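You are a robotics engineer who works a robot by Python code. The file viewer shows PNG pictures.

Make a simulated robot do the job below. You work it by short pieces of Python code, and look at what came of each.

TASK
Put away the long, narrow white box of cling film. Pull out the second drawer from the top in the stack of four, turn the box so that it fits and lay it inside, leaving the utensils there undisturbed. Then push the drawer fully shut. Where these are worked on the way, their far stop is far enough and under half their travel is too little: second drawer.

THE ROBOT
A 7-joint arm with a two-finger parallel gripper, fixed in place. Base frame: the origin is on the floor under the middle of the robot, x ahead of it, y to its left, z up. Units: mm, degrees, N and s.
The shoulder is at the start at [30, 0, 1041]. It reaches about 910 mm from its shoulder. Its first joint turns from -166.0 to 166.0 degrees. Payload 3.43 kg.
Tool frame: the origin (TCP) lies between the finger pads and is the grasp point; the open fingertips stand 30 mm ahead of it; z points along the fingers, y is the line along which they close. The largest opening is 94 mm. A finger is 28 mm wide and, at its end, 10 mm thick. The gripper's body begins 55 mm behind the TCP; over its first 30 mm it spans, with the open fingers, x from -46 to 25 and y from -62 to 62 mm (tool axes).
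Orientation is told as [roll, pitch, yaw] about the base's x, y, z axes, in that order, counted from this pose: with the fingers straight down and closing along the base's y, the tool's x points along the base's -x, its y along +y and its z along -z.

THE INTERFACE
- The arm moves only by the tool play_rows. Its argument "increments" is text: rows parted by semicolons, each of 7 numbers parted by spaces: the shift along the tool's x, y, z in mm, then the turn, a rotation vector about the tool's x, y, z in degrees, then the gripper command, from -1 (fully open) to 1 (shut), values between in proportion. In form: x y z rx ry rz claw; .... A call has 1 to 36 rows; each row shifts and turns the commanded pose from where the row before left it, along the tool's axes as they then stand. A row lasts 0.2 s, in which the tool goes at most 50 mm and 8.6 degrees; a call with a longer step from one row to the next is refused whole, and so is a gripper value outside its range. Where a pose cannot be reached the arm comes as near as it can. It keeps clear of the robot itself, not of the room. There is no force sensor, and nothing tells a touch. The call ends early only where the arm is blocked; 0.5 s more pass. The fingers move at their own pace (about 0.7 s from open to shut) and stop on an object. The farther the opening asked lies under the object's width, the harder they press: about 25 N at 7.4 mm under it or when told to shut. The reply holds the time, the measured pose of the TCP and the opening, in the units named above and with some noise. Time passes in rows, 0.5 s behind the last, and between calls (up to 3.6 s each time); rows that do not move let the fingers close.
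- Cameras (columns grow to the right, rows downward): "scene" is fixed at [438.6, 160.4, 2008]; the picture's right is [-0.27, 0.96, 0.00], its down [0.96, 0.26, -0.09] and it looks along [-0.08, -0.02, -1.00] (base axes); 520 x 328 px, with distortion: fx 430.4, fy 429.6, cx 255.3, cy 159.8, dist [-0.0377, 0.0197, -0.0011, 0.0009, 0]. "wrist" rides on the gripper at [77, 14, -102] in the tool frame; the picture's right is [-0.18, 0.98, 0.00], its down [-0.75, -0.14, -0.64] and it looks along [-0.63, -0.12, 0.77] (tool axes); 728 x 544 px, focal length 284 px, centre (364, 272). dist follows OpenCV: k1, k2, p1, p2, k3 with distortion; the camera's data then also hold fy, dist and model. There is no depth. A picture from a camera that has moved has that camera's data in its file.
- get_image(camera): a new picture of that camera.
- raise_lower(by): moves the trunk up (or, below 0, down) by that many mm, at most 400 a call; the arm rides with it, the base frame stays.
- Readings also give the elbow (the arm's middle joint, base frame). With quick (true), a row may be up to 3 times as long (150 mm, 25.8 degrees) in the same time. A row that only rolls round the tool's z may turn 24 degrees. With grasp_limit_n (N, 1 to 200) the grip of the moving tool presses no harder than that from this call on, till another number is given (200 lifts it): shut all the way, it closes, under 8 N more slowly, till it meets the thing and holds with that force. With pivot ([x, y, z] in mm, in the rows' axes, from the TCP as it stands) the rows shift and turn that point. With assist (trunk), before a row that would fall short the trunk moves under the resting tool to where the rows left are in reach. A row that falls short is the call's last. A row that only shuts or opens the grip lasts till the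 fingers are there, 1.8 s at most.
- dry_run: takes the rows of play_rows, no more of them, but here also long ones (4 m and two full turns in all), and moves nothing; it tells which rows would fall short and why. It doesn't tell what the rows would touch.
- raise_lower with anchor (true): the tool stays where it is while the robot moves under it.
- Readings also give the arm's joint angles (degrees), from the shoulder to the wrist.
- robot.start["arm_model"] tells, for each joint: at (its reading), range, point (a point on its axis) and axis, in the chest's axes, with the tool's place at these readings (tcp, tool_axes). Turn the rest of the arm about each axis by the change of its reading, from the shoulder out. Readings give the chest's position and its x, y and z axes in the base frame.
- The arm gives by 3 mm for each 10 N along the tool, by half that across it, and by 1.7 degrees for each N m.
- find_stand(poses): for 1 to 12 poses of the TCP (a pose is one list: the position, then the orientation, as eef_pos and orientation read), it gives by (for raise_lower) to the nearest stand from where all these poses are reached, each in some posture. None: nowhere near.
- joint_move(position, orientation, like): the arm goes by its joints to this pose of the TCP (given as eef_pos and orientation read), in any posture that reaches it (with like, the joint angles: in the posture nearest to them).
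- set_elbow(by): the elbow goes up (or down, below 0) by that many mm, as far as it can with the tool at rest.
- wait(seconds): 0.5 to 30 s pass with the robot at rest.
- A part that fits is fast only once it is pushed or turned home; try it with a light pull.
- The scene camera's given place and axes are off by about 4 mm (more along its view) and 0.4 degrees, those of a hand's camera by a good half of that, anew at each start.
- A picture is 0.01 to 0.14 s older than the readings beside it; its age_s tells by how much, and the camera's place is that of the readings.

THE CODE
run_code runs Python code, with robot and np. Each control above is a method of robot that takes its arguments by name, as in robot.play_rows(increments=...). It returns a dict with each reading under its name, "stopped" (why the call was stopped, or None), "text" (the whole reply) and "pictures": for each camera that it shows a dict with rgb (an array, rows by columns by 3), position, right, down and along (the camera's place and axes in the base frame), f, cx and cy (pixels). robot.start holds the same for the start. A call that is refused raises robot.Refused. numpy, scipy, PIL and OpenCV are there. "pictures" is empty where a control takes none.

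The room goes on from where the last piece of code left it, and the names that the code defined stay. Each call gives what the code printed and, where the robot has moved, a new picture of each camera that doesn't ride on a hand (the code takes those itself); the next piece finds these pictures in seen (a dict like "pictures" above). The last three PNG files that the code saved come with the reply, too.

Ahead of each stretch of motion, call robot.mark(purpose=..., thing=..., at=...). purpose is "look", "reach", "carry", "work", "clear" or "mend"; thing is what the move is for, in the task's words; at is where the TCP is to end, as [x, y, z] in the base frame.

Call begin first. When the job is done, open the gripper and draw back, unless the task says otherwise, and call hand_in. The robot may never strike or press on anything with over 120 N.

Request:
begin()

```text
The code runs in /workdir/runs/start0.
clock: 0.0
eef_pos: [379.6, 106.2, 1157.3]
orientation: [0.0, 0.0, 0.0]
grip_width: 93.9
joint angles: [-12.0, -1.3, 4.9, 104.8, 0.1, 76.4, 16.9]
elbow: [56.3, 10.0, 1403.2]
trunk travel left (down, up): [-50.0, 540.0]
chest position: [-1.3, 0.4, 1039.9]
chest axes: [[1.0, -0.0002, -0.0001], [0.0002, 1.0, 0.0], [0.0001, 0.0, 1.0]]
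at 0 s; pictures: scene
```

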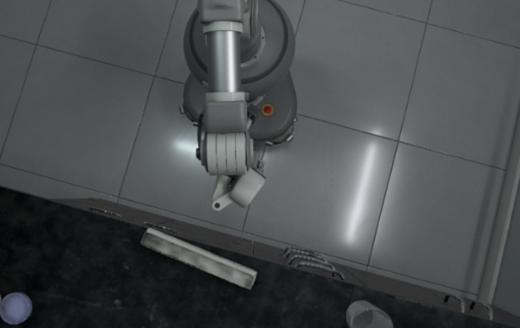

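```python
import numpy as np, cv2, json
from PIL import Image
print({k:v for k,v in robot.start.items() if k!='pictures'})
s=robot.get_image(camera='scene'); w=robot.get_image(camera='wrist')
print(s.keys()); 
for p in (s,w):
    for k,v in p['pictures'].items():
        print(k,{a:b for a,b in v.items() if a!='rgb'})
S=s['pictures']['scene']; W=w['pictures']['wrist']
Image.fromarray(S['rgb']).resize((1560,984),Image.LANCZOS).save('s.png')
Image.fromarray(W['rgb']).resize((1456,1088),Image.LANCZOS).save('w.png')
```

```text
{'stopped': None, 'text': 'clock: 0.0\neef_pos: [379.6, 106.2, 1157.3]\norientation: [0.0, 0.0, 0.0]\ngrip_width: 93.9\njoint angles: [-12.0, -1.3, 4.9, 104.8, 0.1, 76.4, 16.9]\nelbow: [56.3, 10.0, 1403.2]\ntrunk travel left (down, up): [-50.0, 540.0]\nchest position: [-1.3, 0.4, 1039.9]\nchest axes: [[1.0, -0.0002, -0.0001], [0.0002, 1.0, 0.0], [0.0001, 0.0, 1.0]]', 'clock': 0.0, 'eef_pos': [379.6, 106.2, 1157.3], 'orientation': [0.0, 0.0, 0.0], 'grip_width': 93.9, 'joint angles': [-12.0, -1.3, 4.9, 104.8, 0.1, 76.4, 16.9], 'elbow': [56.3, 10.0, 1403.2], 'trunk travel left (down, up)': [-50.0, 540.0], 'chest position': [-1.3, 0.4, 1039.9], 'chest axes': [[1.0, -0.0002, -0.0001], [0.0002, 1.0, 0.0], [0.0001, 0.0, 1.0]], 'arm_model': {'at': [-11.99, -1.3, 4.88, 104.84, 0.08, 76.44, 16.87], 'range': [[-164.0, 164.0], [-84.0, 118.0], [-147.0, 147.0], [2.0, 147.0], [-164.0, 164.0], [-115.0, 115.0], [-172.0, 172.0]], 'point': [[29.9, 0.0, -165.4], [29.9, 0.0, 0.2], [27.4, -0.6, 109.4], [57.6, 9.1, 365.0], [166.0, 42.0, 376.3], [378.6, 106.4, 322.8], [378.7, 106.4, 252.8]], 'axis': [[0.0001, 0.0, -1.0], [-0.2078, 0.9782, 0.0], [-0.0224, -0.0048, 0.9997], [-0.2902, 0.957, -0.0019], [0.9305, 0.2817, -0.234], [-0.2899, 0.9571, -0.0006], [0.0007, -0.0004, -1.0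]], 'slides': [False, False, False, False, False, False, False], 'tcp': [378.8, 106.3, 117.8], 'tool_axes': [[-1.0, 0.0003, -0.0007], [0.0003, 1.0, -0.0004], [0.0007, -0.0004, -1.0]]}}
dict_keys(['stopped', 'text', 'taken', 'pictures'])
scene {'position': array([ 438.6,  160.4, 2008. ]), 'right': array([-0.265 ,  0.9642,  0.    ]), 'down': array([ 0.9607,  0.264 , -0.0853]), 'along': array([-0.0823, -0.0226, -0.9964]), 'f': 430.4, 'cx': 255.3, 'cy': 159.8, 'fy': 429.6, 'dist': array([-0.0377,  0.0197, -0.0011,  0.0009,  0.    ]), 'model': 'radial', 'age_s': 0.055}
wrist {'position': array([ 301.7,  121. , 1259.5]), 'right': array([ 0.1831,  0.9831, -0.002 ]), 'down': array([ 0.7531, -0.1389,  0.6431]), 'along': array([ 0.632 , -0.1193, -0.7658]), 'f': 283.9, 'cx': 364.0, 'cy': 272.0, 'age_s': 0.032}
at 0 s; pictures: s.png, w.png
```

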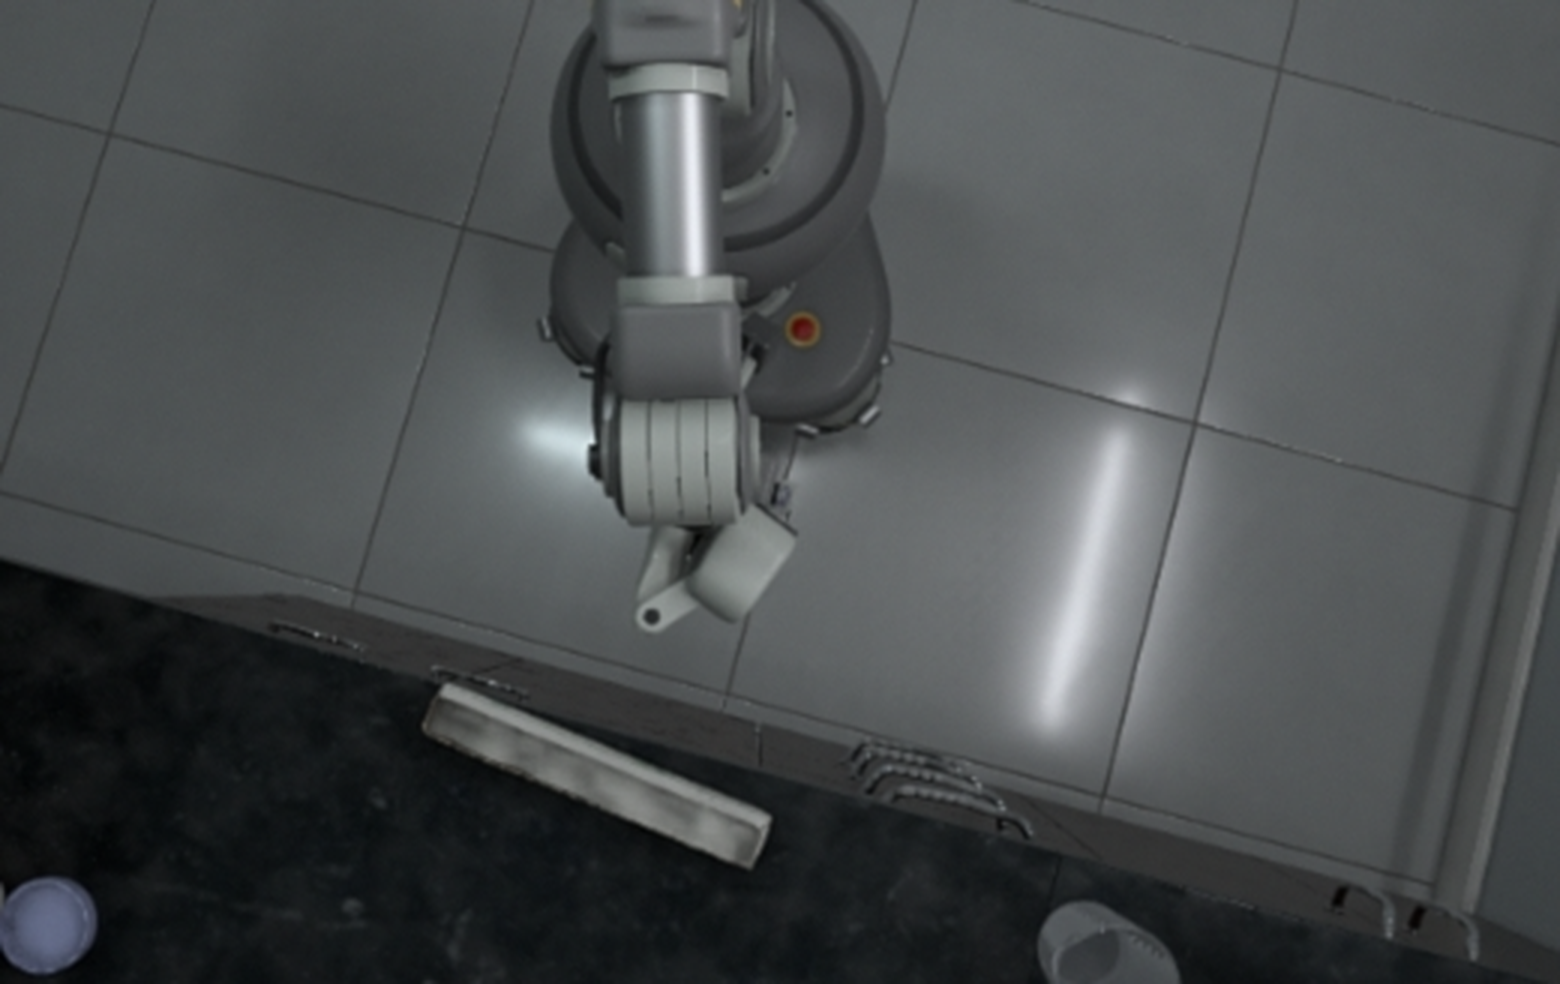

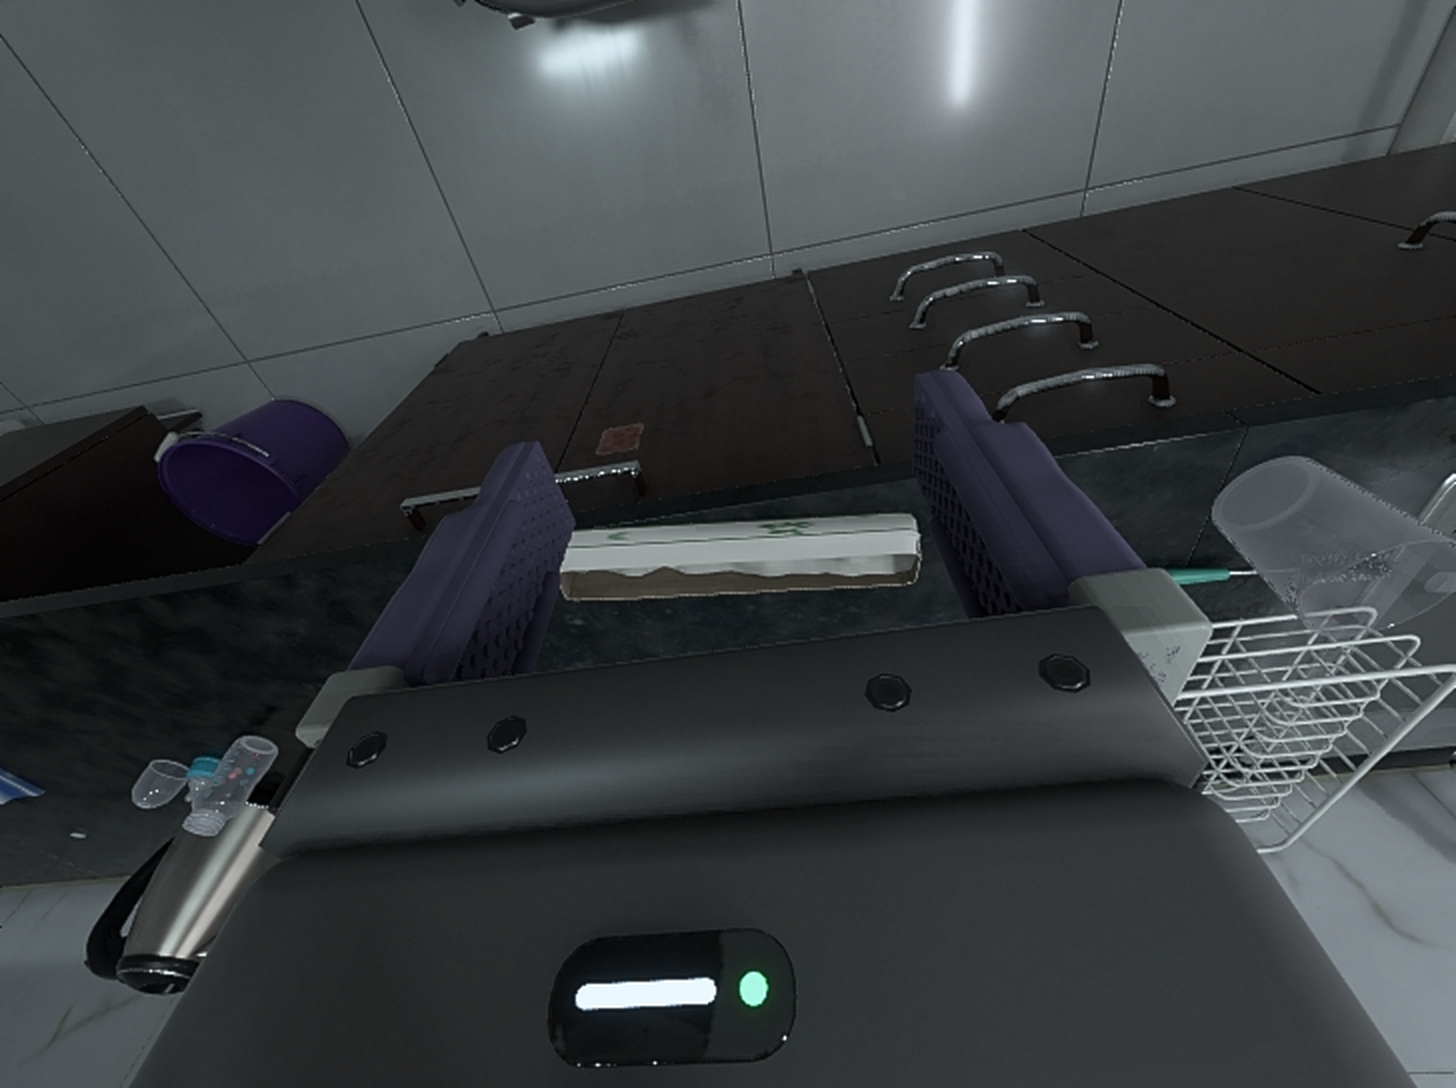

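```python
def ray(C,u,v):
    if 'dist' in C and C.get('dist') is not None:
        K=np.array([[C['f'],0,C['cx']],[0,C.get('fy',C['f']),C['cy']],[0,0,1]])
        x,y=cv2.undistortPoints(np.array([[[u,v]]],float),K,np.array(C['dist']))[0,0]
    else:
        x=(u-C['cx'])/C['f']; y=(v-C['cy'])/C['f']
    d=np.array(C['along'])+x*np.array(C['right'])+y*np.array(C['down'])
    return np.array(C['position'],float), d/np.linalg.norm(d)
def proj(C,P):
    P=np.atleast_2d(np.array(P,float))-np.array(C['position'])
    Q=np.stack([P@C['right'],P@C['down'],P@C['along']],1)
    K=np.array([[C['f'],0,C['cx']],[0,C.get('fy',C['f']),C['cy']],[0,0,1]])
    d=np.array(C.get('dist',np.zeros(5)),float)
    return cv2.projectPoints(Q,np.zeros(3),np.zeros(3),K,d)[0][:,0]
def onplane(C,u,v,ax,val):
    o,d=ray(C,u,v); t=(val-o[ax])/d[ax]; return o+t*d
def tri(obs):
    A=np.zeros((3,3));b=np.zeros(3)
    rs=[ray(*o) for o in obs]
    for o,d in rs:
        M=np.eye(3)-np.outer(d,d);A+=M;b+=M@o
    p=np.linalg.solve(A,b)
    return p,[float(np.linalg.norm(np.cross(p-o,d))) for o,d in rs]
def crop(C,x0,y0,x1,y1,k,name,gain=1.0,gamma=1.0,grid=10,pts=None):
    im=C['rgb'][y0:y1,x0:x1].astype(float)/255
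    im=np.clip((im*gain)**gamma,0,1)
    im=cv2.resize((im*255).astype(np.uint8),None,fx=k,fy=k,interpolation=cv2.INTER_CUBIC)
    im=np.ascontiguousarray(im)
    for x in range((x0//grid+1)*grid,x1,grid):
        X=int((x-x0+.5)*k); cv2.line(im,(X,0),(X,8),(255,255,0),1); cv2.putText(im,str(x),(X-12,20),0,0.4,(255,255,0),1)
    for y in range((y0//grid+1)*grid,y1,grid):
        Y=int((y-y0+.5)*k); cv2.line(im,(0,Y),(8,Y),(255,255,0),1); cv2.putText(im,str(y),(10,Y+4),0,0.4,(255,255,0),1)
    if pts is not None:
        for u,v in pts:
            cv2.circle(im,(int((u-x0+.5)*k),int((v-y0+.5)*k)),3,(255,0,0),-1)
    Image.fromarray(im).save(name)
def avg(cam,n=6):
    L=[robot.get_image(camera=cam)['pictures'][cam] for i in range(n)]
    C=dict(L[-1]); C['rgb']=np.mean([l['rgb'].astype(float) for l in L],0).round().astype(np.uint8)
    for k in ('position','right','down','along'): C[k]=np.mean([l[k] for l in L],0)
    return C
S0=avg('scene');W0=avg('wrist')
crop(S0,130,210,370,310,6,'a.png',1.3,0.7)
crop(W0,400,100,680,260,5,'b.png',1.5,0.7,20)
crop(W0,260,220,480,320,6,'c.png',1.0,0.8)
```

```text
at 0 s; pictures: a.png, b.png, c.png
```

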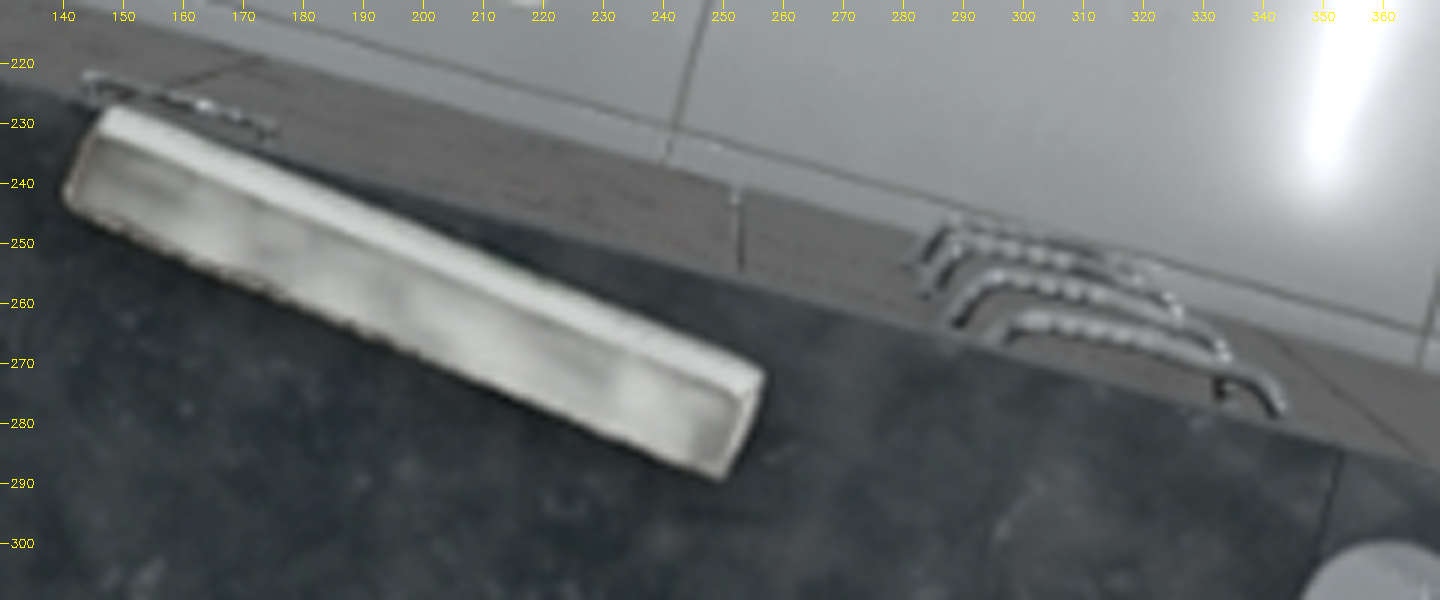

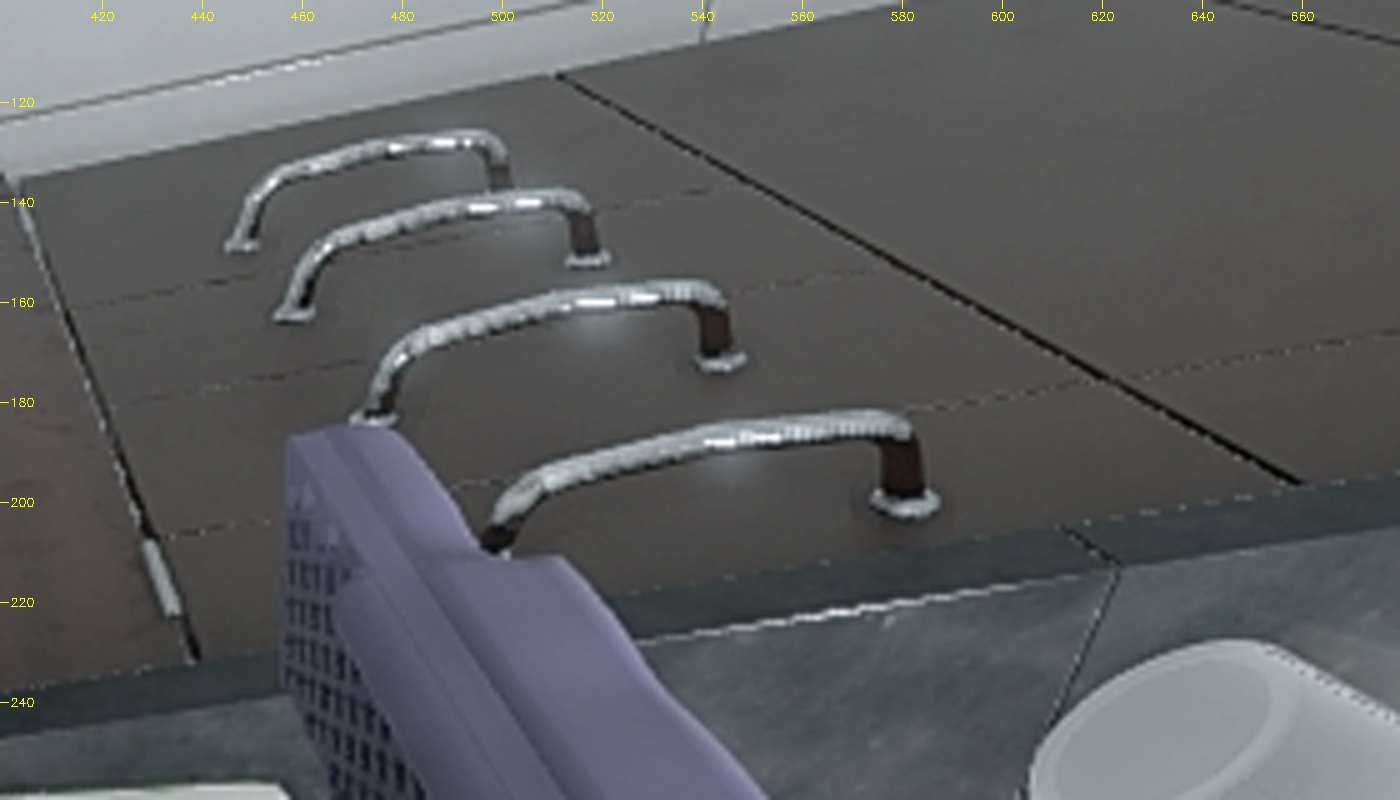

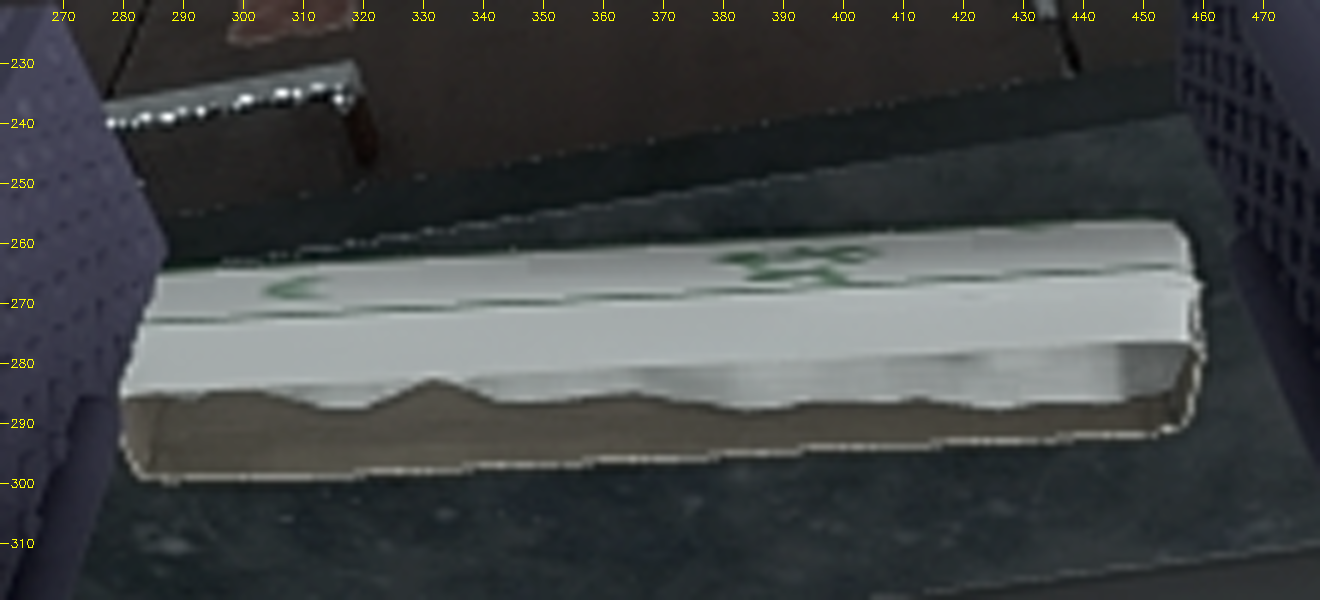

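```python
np.set_printoptions(precision=1,suppress=True)
pairs={'seam':((353,284.7),(623.5,213)),'box far+y top':((250,289.3),(457,291)),'box far-y top':((140.5,243.5),(283,299.5)),
'box near+y top':((253.5,275.5),(459,277)),'box near-y top':((145.5,231.8),(280,285.5)),'box near+y bot':((257,271.5),(456,256.5)),
'h2 R':((333.5,275),(543.5,171.5)),'h2 L':((289,263.5),(474,183)),'h3 L':((284,258.5),(458.5,162.5)),'h4 L':((281.5,254),(448,148.5)),
'stack bottom L':((252,240.5),(403,135.5)),'stack bottom R':((341,265.5),(511,114.5)),
}
for k,(a,b) in pairs.items():
    p,e=tri([(S0,*a),(W0,*b)]);print(k,p,np.array(e))
print('floor', onplane(S0,367,266,2,0), onplane(W0,543,95,2,0))
for z in (880,900,920):
  print(z,[onplane(S0,u,v,2,z) for u,v in ((0,186),(130,222.6),(253,256.5),(353,284.7))])
```

```text
seam [589.1 472.5 862.3] [6.1 6.1]
box far+y top [666.3 212.5 905.1] [3.4 3.4]
box far-y top [631.8 -88.9 903.7] [0.8 0.8]
box near+y top [629.5 212.6 910.6] [4.3 4.3]
box near-y top [601.  -84.6 900.5] [2. 2.]
box near+y bot [625.8 220.2 861.4] [3.7 3.7]
h2 R [609.  466.8 629.8] [4.2 4.2]
h2 L [615.3 323.1 611.6] [2.4 2.4]
h3 L [620.3 321.3 463.1] [5.6 5.6]
h4 L [621.6 320.9 334.5] [5.9 5.9]
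stack bottom L [627.9 204.7  78.9] [7.3 7.3]
stack bottom R [629.8 609.7  76.4] [3.8 3.8]
floor [611.  741.1   0. ] [601.4 754.1   0. ]
880 [array([ 592.5, -499. ,  880. ]), array([ 591.1, -136.9,  880. ]), array([589.6, 195.7, 880. ]), array([591.2, 463.5, 880. ])]
900 [array([ 589.8, -487.3,  900. ]), array([ 588.4, -131.6,  900. ]), array([586.9, 195.1, 900. ]), array([588.5, 458.1, 900. ])]
920 [array([ 587. , -475.6,  920. ]), array([ 585.7, -126.3,  920. ]), array([584.2, 194.4, 920. ]), array([585.8, 452.8, 920. ])]
at 0 s; pictures: none, as the robot has not moved
```

```python
for X in (605,612,620):
    print('X',X)
    for k,(u,v) in {'h1R':(580.5,200),'h2R':(543.5,171.5),'h2L':(474,183),'h3R':(517,151.5),'h3L':(458.5,162.5),'h4L':(448,148.5),'gap12R':(620,175),'gap12L':(430,207.5),'gap23R':(574,153.5),'gap23L':(421,180.5),'gap34R':(545,136.5),'gap34L':(413,162),'botR':(511,114.5),'botL':(403,135.5),'topR':(660,196),'topL':(438.5,231.5)}.items():
        print('  ',k,onplane(W0,u,v,0,X))
print('edge',[onplane(W0,u,v,2,860) for u,v in ((320,259.5),(440,241),(560,222),(623.5,213))])
print('edge',[onplane(S0,u,v,2,860) for u,v in ((0,186),(130,222.6),(253,256.5),(353,284.7))])
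crop(S0,270,235,360,290,14,'a.png',1.3,0.7,5)
crop(W0,460,140,600,215,10,'b.png',1.5,0.7,10)
```

```text
X 605
   h1R [605.  468.7 773.5]
   h2R [605.  468.6 632.5]
   h2L [605.  319.3 630.5]
   h3R [605.  467.4 492.2]
   h3L [605.  318.1 495. ]
   h4L [605.  317.2 374.6]
   gap12R [605.  578.7 704.7]
   gap12L [605.  205.8 709.9]
   gap23R [605.  566.7 566.2]
   gap23L [605.  208.5 566.5]
   gap34R [605.  568.  422.7]
   gap34L [605.  206.  431.3]
   botR [605.  579.2 156.6]
   botL [605.  205.8 154.2]
   topR [605.  581.3 800.6]
   topL [605. 205. 805.]
X 612
   h1R [612.  476.7 762.3]
   h2R [612.  476.6 618. ]
   h2L [612.  323.8 616. ]
   h3R [612.  475.4 474.5]
   h3L [612.  322.6 477.3]
   h4L [612.  321.8 354.2]
   gap12R [612.  589.3 691.9]
   gap12L [612.  207.8 697.2]
   gap23R [612.  577.  550.2]
   gap23L [612.  210.5 550.5]
   gap34R [612.  578.3 403.4]
   gap34L [612.  208.  412.1]
   botR [612.  589.7 131.2]
   botL [612.  207.8 128.7]
   topR [612.  591.9 790. ]
   topL [612.  206.9 794.5]
X 620
   h1R [620.  485.9 749.5]
   h2R [620.  485.8 601.5]
   h2L [620.  329.1 599.4]
   h3R [620.  484.6 454.2]
   h3L [620.  327.8 457.2]
   h4L [620.  326.9 330.8]
   gap12R [620.  601.4 677.3]
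   gap12L [620.  210.  682.7]
   gap23R [620.  588.8 531.9]
   gap23L [620.  212.8 532.2]
   gap34R [620.  590.1 381.4]
   gap34L [620.  210.2 390.3]
   botR [620.  601.8 102.1]
   botL [620.  210.   99.5]
   topR [620.  604.1 777.9]
   topL [620.  209.1 782.5]
edge [array([588.8, -12.6, 860. ]), array([587.6, 197. , 860. ]), array([585.6, 385.9, 860. ]), array([586.7, 479.2, 860. ])]
edge [array([ 595.2, -510.7,  860. ]), array([ 593.9, -142.2,  860. ]), array([592.3, 196.3, 860. ]), array([593.9, 468.9, 860. ])]
at 0 s; pictures: a.png, b.png
```

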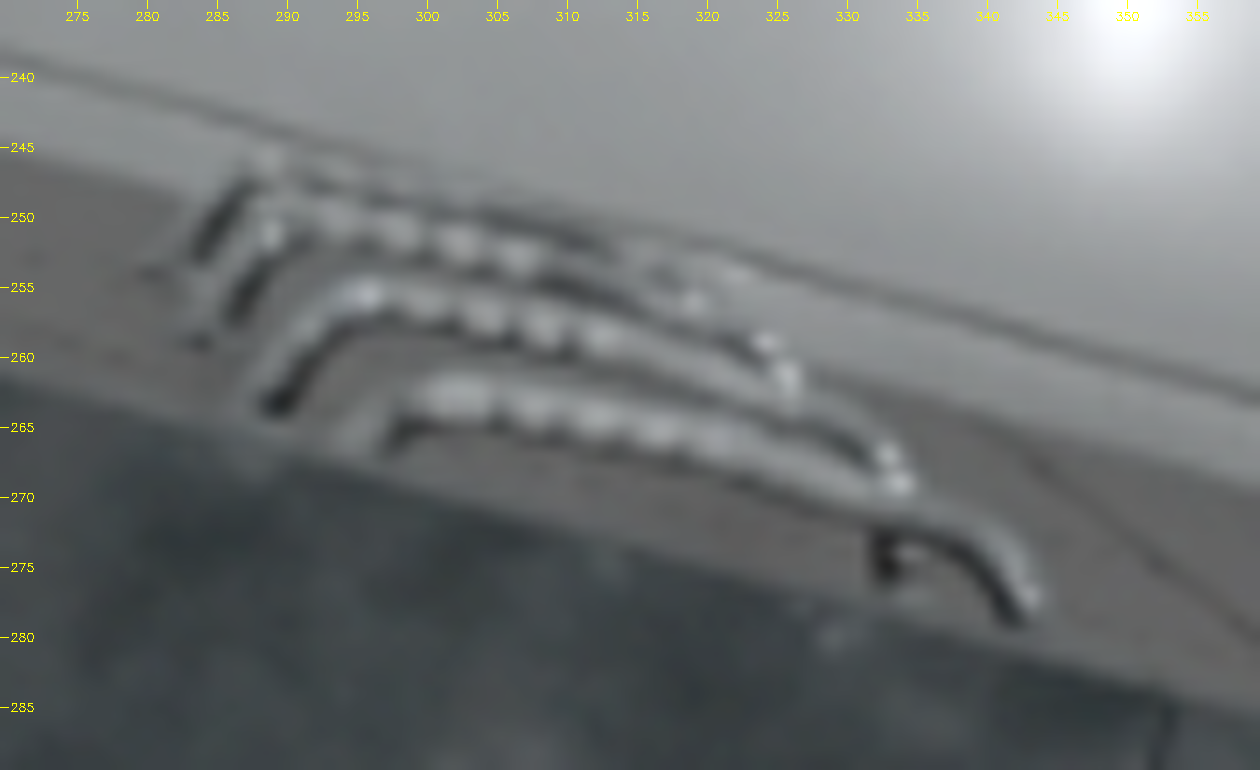

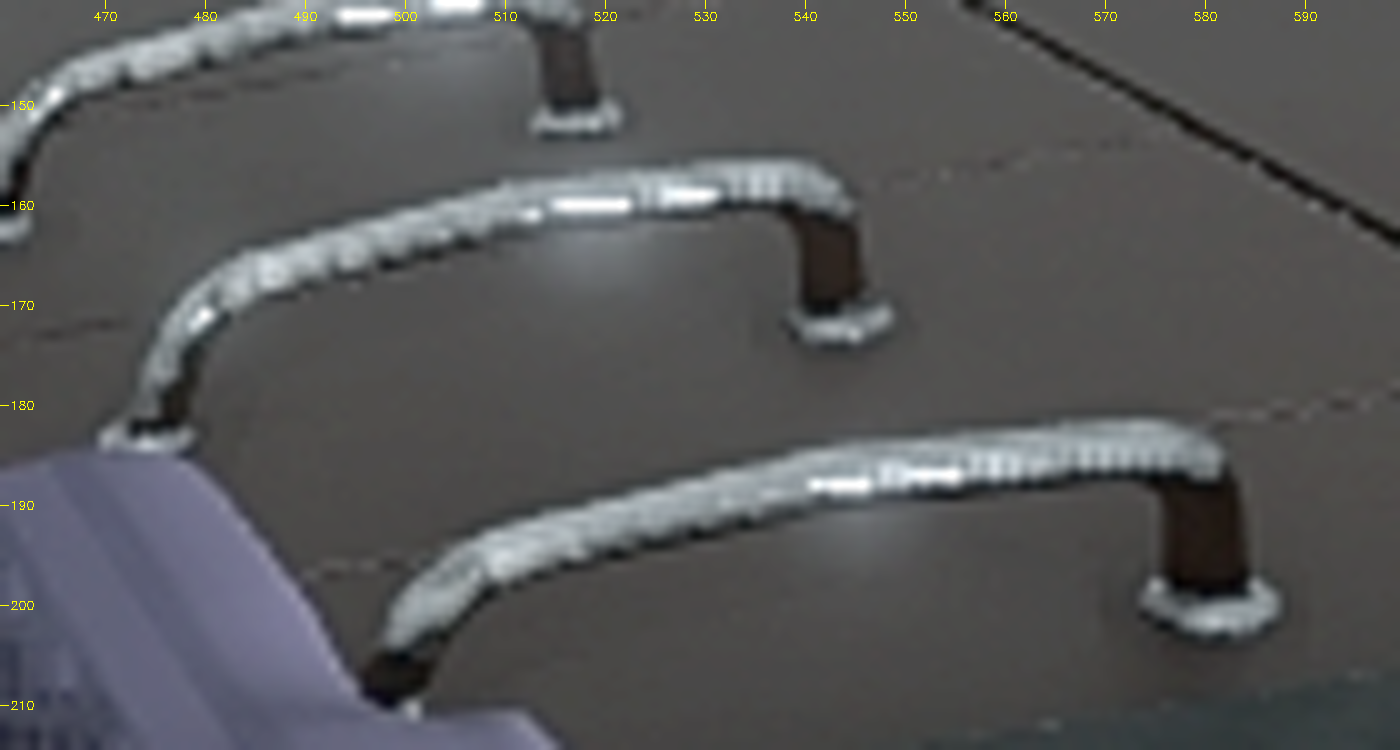

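```python
from scipy.spatial.transform import Rotation as Rot, Slerp
print(tri([(S0,312,258.5),(W0,509,160.7)]), tri([(S0,319,265.3),(W0,542,187.5)]))
for z in (1260,1300,1340):
    print(z,[onplane(S0,u,v,2,z)-np.array([379.6,106.2,1157.3]) for u,v in ((217,210),(246,206),(265,180),(230,196))])
R0=np.diag([-1.,1,-1])
def R_of(o): return Rot.from_euler('xyz',o,degrees=True).as_matrix()@R0
def o_of(R): return Rot.from_matrix(R@R0.T).as_euler('xyz',degrees=True)
def Rh(tilt,side,yaw=0):
    a=np.radians(tilt); z=np.array([np.cos(a),0,-np.sin(a)]); x=np.array([0,side,0.]); y=np.cross(z,x)
    return Rot.from_euler('z',yaw,degrees=True).as_matrix()@np.stack([x,y,z],1)
def rows_from(p,R,poses):
    out=[]
    for q,Q,g in poses:
        d=R.T@(np.array(q)-p); r=Rot.from_matrix(R.T@Q).as_rotvec(degrees=True)
        out.append(' '.join('%.3f'%v for v in (*d,*r,g))); p=np.array(q,float);R=Q
    return out
def claw(w): return float(np.clip(1-2*w/94,-1,1))
cur=[np.array(robot.start['eef_pos']),R_of(robot.start['orientation']),-1.0]
for side in (1,-1):
  for tilt in (0,20,35):
    Q=Rh(tilt,side); H=np.array([570,397,620.])
    rs=rows_from(cur[0],cur[1],[(H-90*Q[:,2],Q,0),(H,Q,0),(H-[200,0,0],Q,1),(H-[400,0,0],Q,1),(H-[470,0,0],Q,1)])
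    r=robot.dry_run(increments=';'.join(rs)); print(side,tilt,o_of(Q),r['text'])
```

```text
(array([577.3, 392.1, 616.1]), [6.3042405867167615, 6.304240586716896]) (array([574.5, 392. , 767.3]), [6.994440483295385, 6.994440483295366])
1260 [array([ 98.9,  -3.5, 102.7]), array([ 79. ,  43. , 102.7]), array([ 26.8,  62.8, 102.7]), array([ 69.7,  11.7, 102.7])]
1300 [array([ 96.8,  -0.4, 142.7]), array([ 77.9,  43.6, 142.7]), array([ 28.5,  62.4, 142.7]), array([ 69.1,  13.9, 142.7])]
1340 [array([ 94.7,   2.7, 182.7]), array([ 76.8,  44.2, 182.7]), array([ 30.2,  61.9, 182.7]), array([ 68.5,  16.2, 182.7])]
1 0 [ 90.   0. -90.] every row is in reach
1 20 [ 70.   0. -90.] every row is in reach
1 35 [ 55.   0. -90.] every row is in reach
-1 0 [-90.   0.  90.] every row is in reach
-1 20 [-70.   0.  90.] every row is in reach
-1 35 [-55.   0.  90.] every row is in reach
at 0 s; pictures: scene
```

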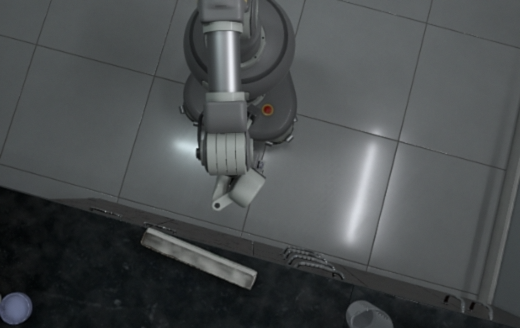

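```python
from scipy.interpolate import CubicSpline, PchipInterpolator
def plan(way,vmax=42,wmax=7.5,ramp=2.5,start=None,blend=0):
    # way: list of (pos,R,claw); polyline with rounded corners, trapezoid speed
    st=start or cur
    P=[np.array(st[0],float)]+[np.array(w[0],float) for w in way]; Rs=[st[1]]+[w[1] for w in way]; G=[st[2]]+[w[2] for w in way]
    c=[0]
    for i in range(1,len(P)):
        c.append(c[-1]+max(np.linalg.norm(P[i]-P[i-1])/vmax,np.degrees(Rot.from_matrix(Rs[i-1].T@Rs[i]).magnitude())/wmax,1e-3))
    c=np.array(c);L=c[-1]; sl=Slerp(c,Rot.from_matrix(np.array(Rs))); P=np.array(P)
    n=int(np.ceil(L+ramp)); t=(np.arange(n)+.5); v=np.minimum(1,np.minimum(t,n-t)/max(ramp,1e-6)); s=np.cumsum(v)/v.sum()*L
    out=[]
    for si in s:
        si=min(si,L); b=min(blend,si,L-si); ss=np.clip(si+np.linspace(-b,b,11),0,L)
        p=np.stack([np.interp(ss,c,P[:,k]) for k in range(3)],1).mean(0)
        out.append((p,sl(ss).mean().as_matrix(),float(np.interp(si,c,G))))
    return out
def show(r):
    print({k:r.get(k) for k in ('stopped','clock','eef_pos','orientation','grip_width','joint angles','elbow','trunk travel left (down, up)')})
def dry(poses):
    return robot.dry_run(increments=';'.join(rows_from(cur[0],cur[1],poses)))['text']
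def go(poses,**kw):
    global last
    assert len(poses)<=36,len(poses)
    r=robot.play_rows(increments=';'.join(rows_from(cur[0],cur[1],poses)),**kw)
    cur[0]=np.array(poses[-1][0],float);cur[1]=poses[-1][1];cur[2]=poses[-1][2]
    show(r); print('cmd',cur[0],o_of(cur[1]),'err',np.array(r['eef_pos'])-cur[0]); last=r
    if r['stopped']: print(r['text'])
    return r
QH=Rh(20,-1); H=np.array([573,395,617.])
pre=H-85*QH[:,2]
ps=plan([(pre,QH,claw(56))])
print(len(ps),dry(ps))
robot.mark(purpose='reach',thing='handle of the second drawer',at=[float(v) for v in pre])
r=go(ps)
W1=avg('wrist',4)
crop(W1,0,0,728,544,2,'w.png',1.3,0.7,50,proj(W1,[H,cur[0]]))
```

```text
18 every row is in reach
{'stopped': None, 'clock': 4.2, 'eef_pos': [492.8, 394.8, 645.7], 'orientation': [-70.0, -0.2, 89.7], 'grip_width': 55.6, 'joint angles': [-61.9, 85.4, -8.1, 82.0, -113.7, 57.1, 81.3], 'elbow': [205.5, 319.6, 1033.9], 'trunk travel left (down, up)': [-50.0, 540.0]}
cmd [493.1 395.  646.1] [-70.   0.  90.] err [-0.3 -0.2 -0.4]
at 4 s; pictures: scene, w.png
```

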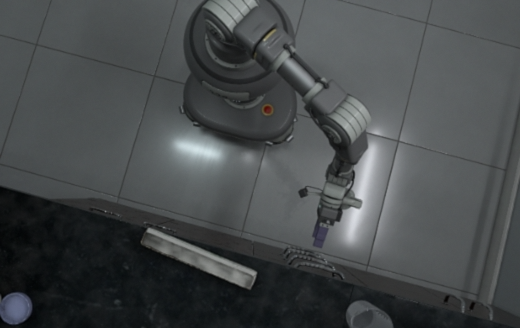

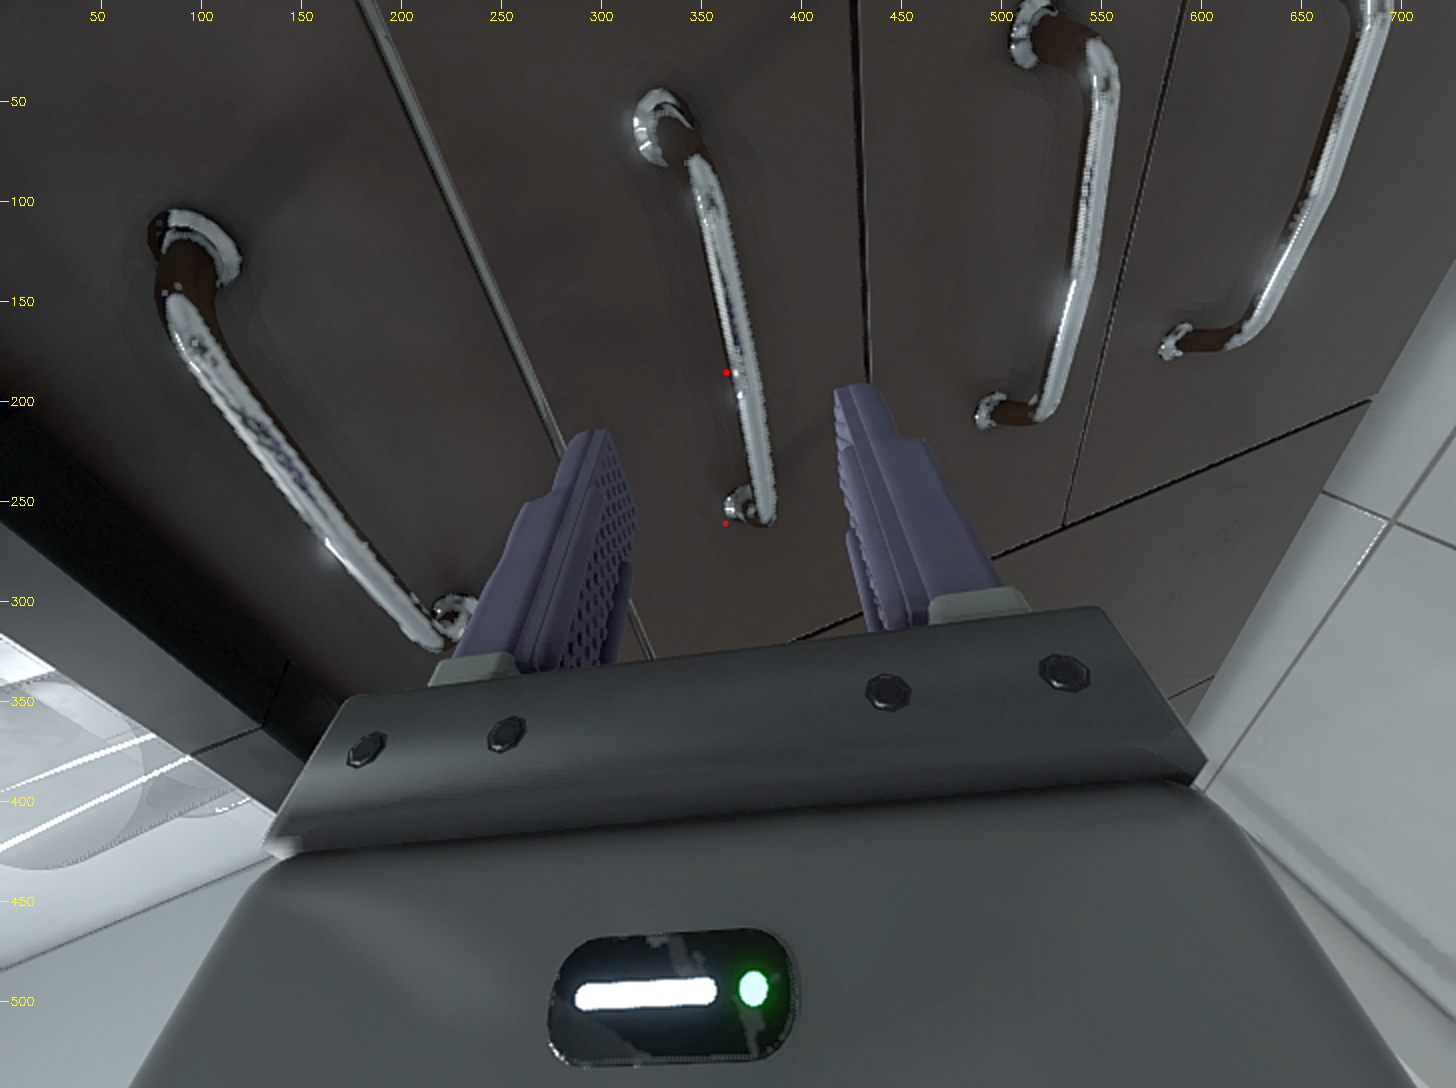

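```python
for k,(a,b) in {'h2L':((330.5,63),(474,183)),'h2R':((371,252),(543.5,171.5)),'h1R':((228,310),(580.5,200)),'h3L':((516,15),(458.5,162.5)),'h3R':((495,205),(517,151.5)),'h4R':((586,170),(499.5,138.5)),'botR':((684,200),(511,114.5)),'g34R':((532,262.5),(545,136.5))}.items():
    print(k,tri([(W1,*a),(W0,*b)]))
# bar centre line
barW0=np.array([(478,172),(484,167.5),(495,164),(510,160.3),(520,158.7),(530,157.8),(538,158)])
for u,v in ((353,95),(360,120),(367,150),(372,180),(377,210),(381,240)):
    o,d=ray(W1,u,v); ts=np.arange(100,400,.25); Pp=o+ts[:,None]*d; uv=proj(W0,Pp)
    e=np.abs(uv[:,1]-np.interp(uv[:,0],barW0[:,0],barW0[:,1])); i=e.argmin(); print((u,v),Pp[i],uv[i])
S1=avg('scene')
crop(S1,280,170,380,290,9,'a.png',1.3,0.7,10,proj(S1,[cur[0],cur[0]+30*QH[:,2],H]))
print(W1['position'])
```

```text
h2L (array([614.7, 326.1, 610.6]), [0.5450544733205558, 0.5450544733205657])
h2R (array([615.6, 480.9, 610.5]), [0.10349009996091552, 0.10349009996089209])
h1R (array([615.5, 483.6, 755. ]), [1.9136770949509962, 1.9136770949510276])
h3L (array([617. , 326.2, 465.1]), [0.42024537330027584, 0.420245373300154])
h3R (array([615. , 479.3, 466.6]), [0.32283555920856016, 0.32283555920856905])
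h4R (array([611.8, 474.8, 351.2]), [1.0152470968714755, 1.0152470968714937])
botR (array([616.5, 595.8, 115.8]), [0.4423232976921756, 0.44232329769198264])
g34R (array([610.7, 581.3, 401.9]), [2.819184783301233, 2.8191847833011883])
(353, 95) [583.8 343.2 608.9] [482.5 168.6]
(360, 120) [580.5 356.7 608.4] [488.7 166. ]
(367, 150) [578.5 374.7 607.9] [497.  163.6]
(372, 180) [576.5 394.5 608.7] [506.3 161.2]
(377, 210) [576.2 417.8 609. ] [517.2 159.2]
(381, 240) [578.2 445.9 609.5] [530.4 157.8]
[391.4 317.5 666.7]
at 4 s; pictures: a.png
```

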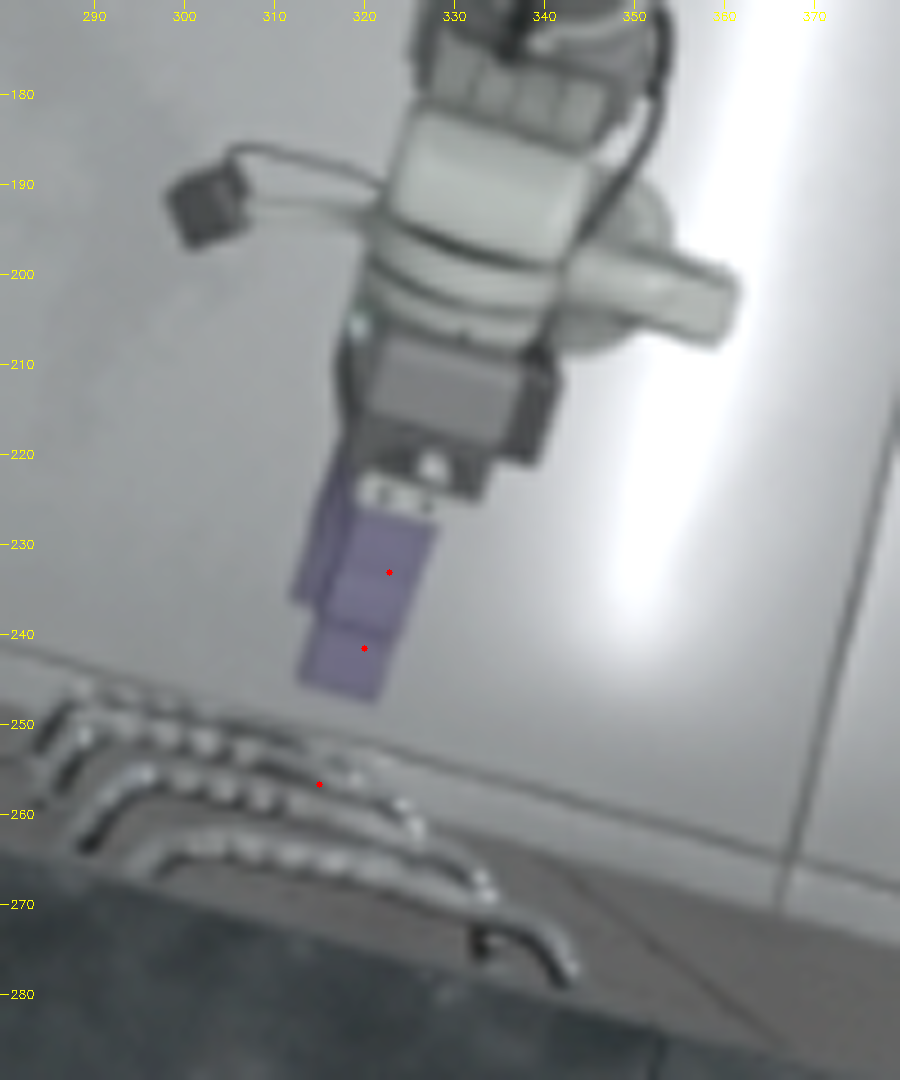

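```python
H=np.array([576,402,609.5]); G=H-8*QH[:,2]
ps=plan([(G,QH,claw(40))],vmax=24,ramp=2)
ps+= [(G,QH,1.0)]
robot.mark(purpose='reach',thing='handle of the second drawer',at=[float(v) for v in G])
r=go(ps)
W2=avg('wrist',3)
crop(W2,0,0,728,544,2,'w.png',1.3,0.7,50,proj(W2,[H,cur[0]]))
```

```text
{'stopped': None, 'clock': 6.5, 'eef_pos': [568.6, 401.9, 614.1], 'orientation': [-70.1, 0.2, 89.9], 'grip_width': 11.4, 'joint angles': [-55.2, 94.9, -9.9, 61.6, -112.5, 50.4, 71.6], 'elbow': [243.3, 291.0, 969.2], 'trunk travel left (down, up)': [-50.0, 540.0]}
cmd [568.5 402.  612.2] [-70.   0.  90.] err [ 0.1 -0.1  1.9]
at 7 s; pictures: scene, w.png
```

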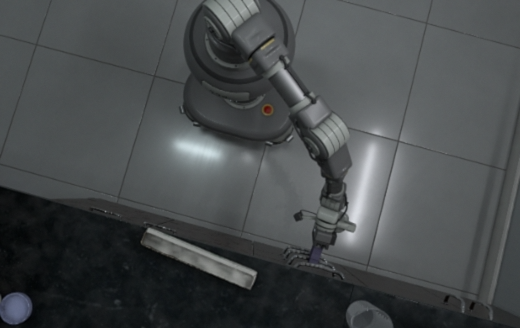

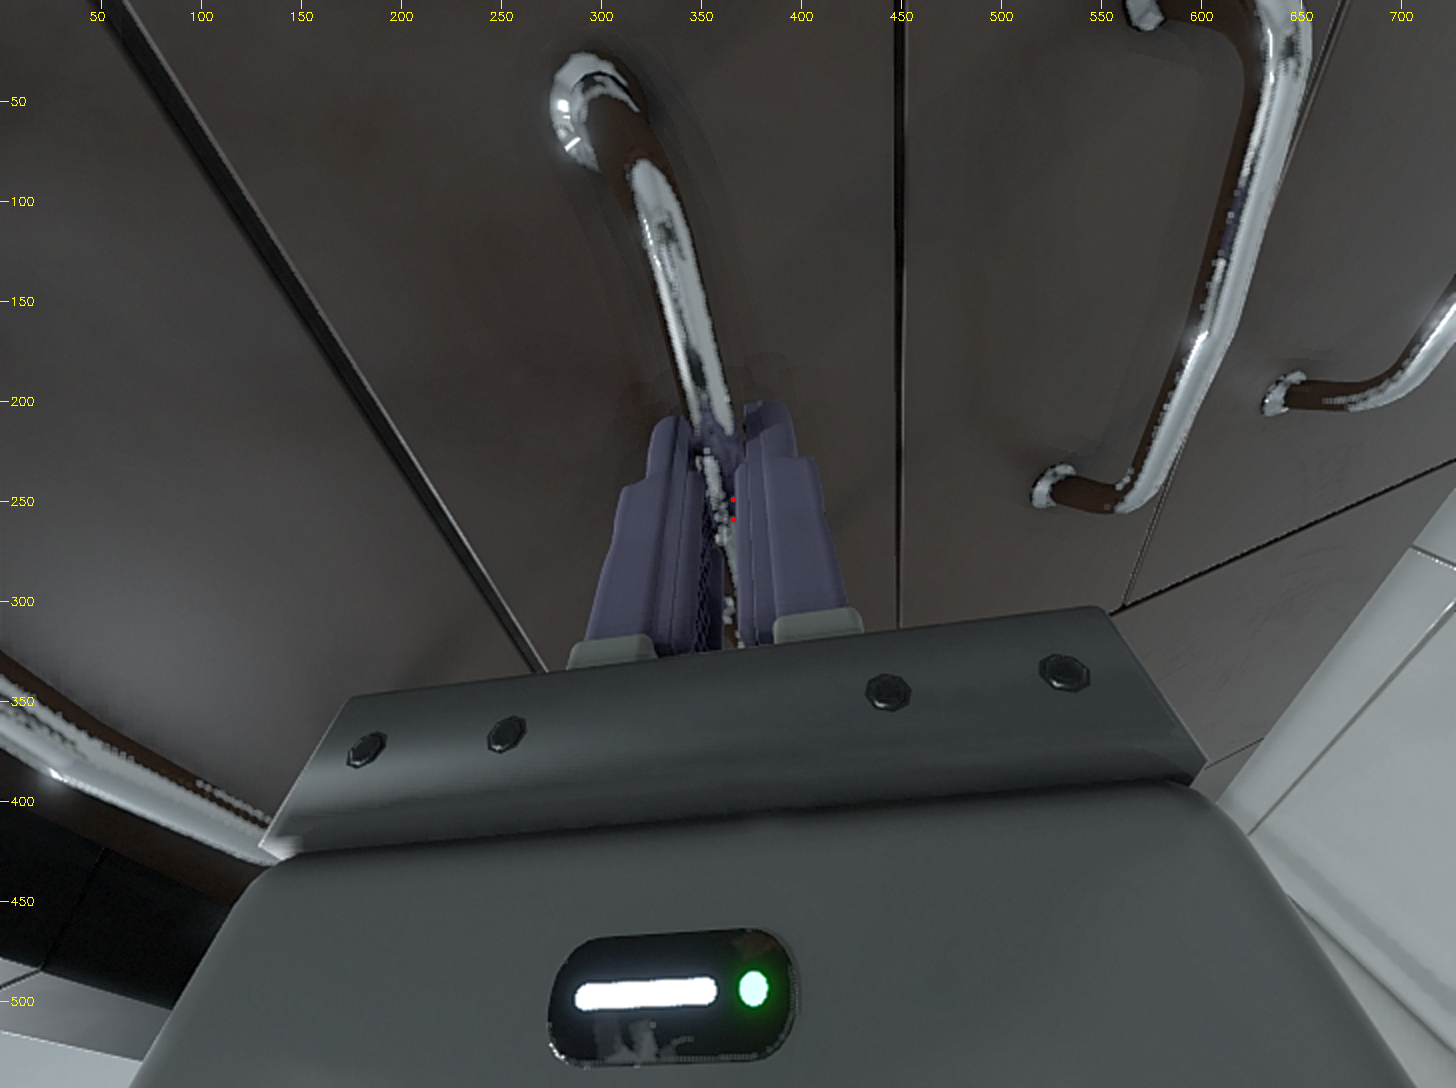

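```python
G=np.array([568.5,402,614.2])
T=G-[270,0,0]
ps=plan([(T,QH,1.0)],vmax=22,ramp=4)
print(len(ps),dry(ps))
robot.mark(purpose='work',thing='second drawer',at=[float(v) for v in T])
r=go(ps)
W3=avg('wrist',3);S3=avg('scene')
crop(W3,0,0,728,544,2,'w.png',1.3,0.7,50)
crop(S3,220,100,420,310,6,'a.png',1.3,0.7,10)
```

```text
17 every row is in reach
{'stopped': None, 'clock': 10.3, 'eef_pos': [300.4, 401.6, 614.1], 'orientation': [-70.2, -0.1, 89.9], 'grip_width': 11.4, 'joint angles': [-77.5, 87.7, 1.9, 91.2, -101.9, 71.8, 88.5], 'elbow': [107.1, 355.7, 1015.0], 'trunk travel left (down, up)': [-50.0, 540.0]}
cmd [298.5 402.  614.2] [-70.   0.  90.] err [ 1.9 -0.4 -0.1]
at 10 s; pictures: scene, w.png, a.png
```

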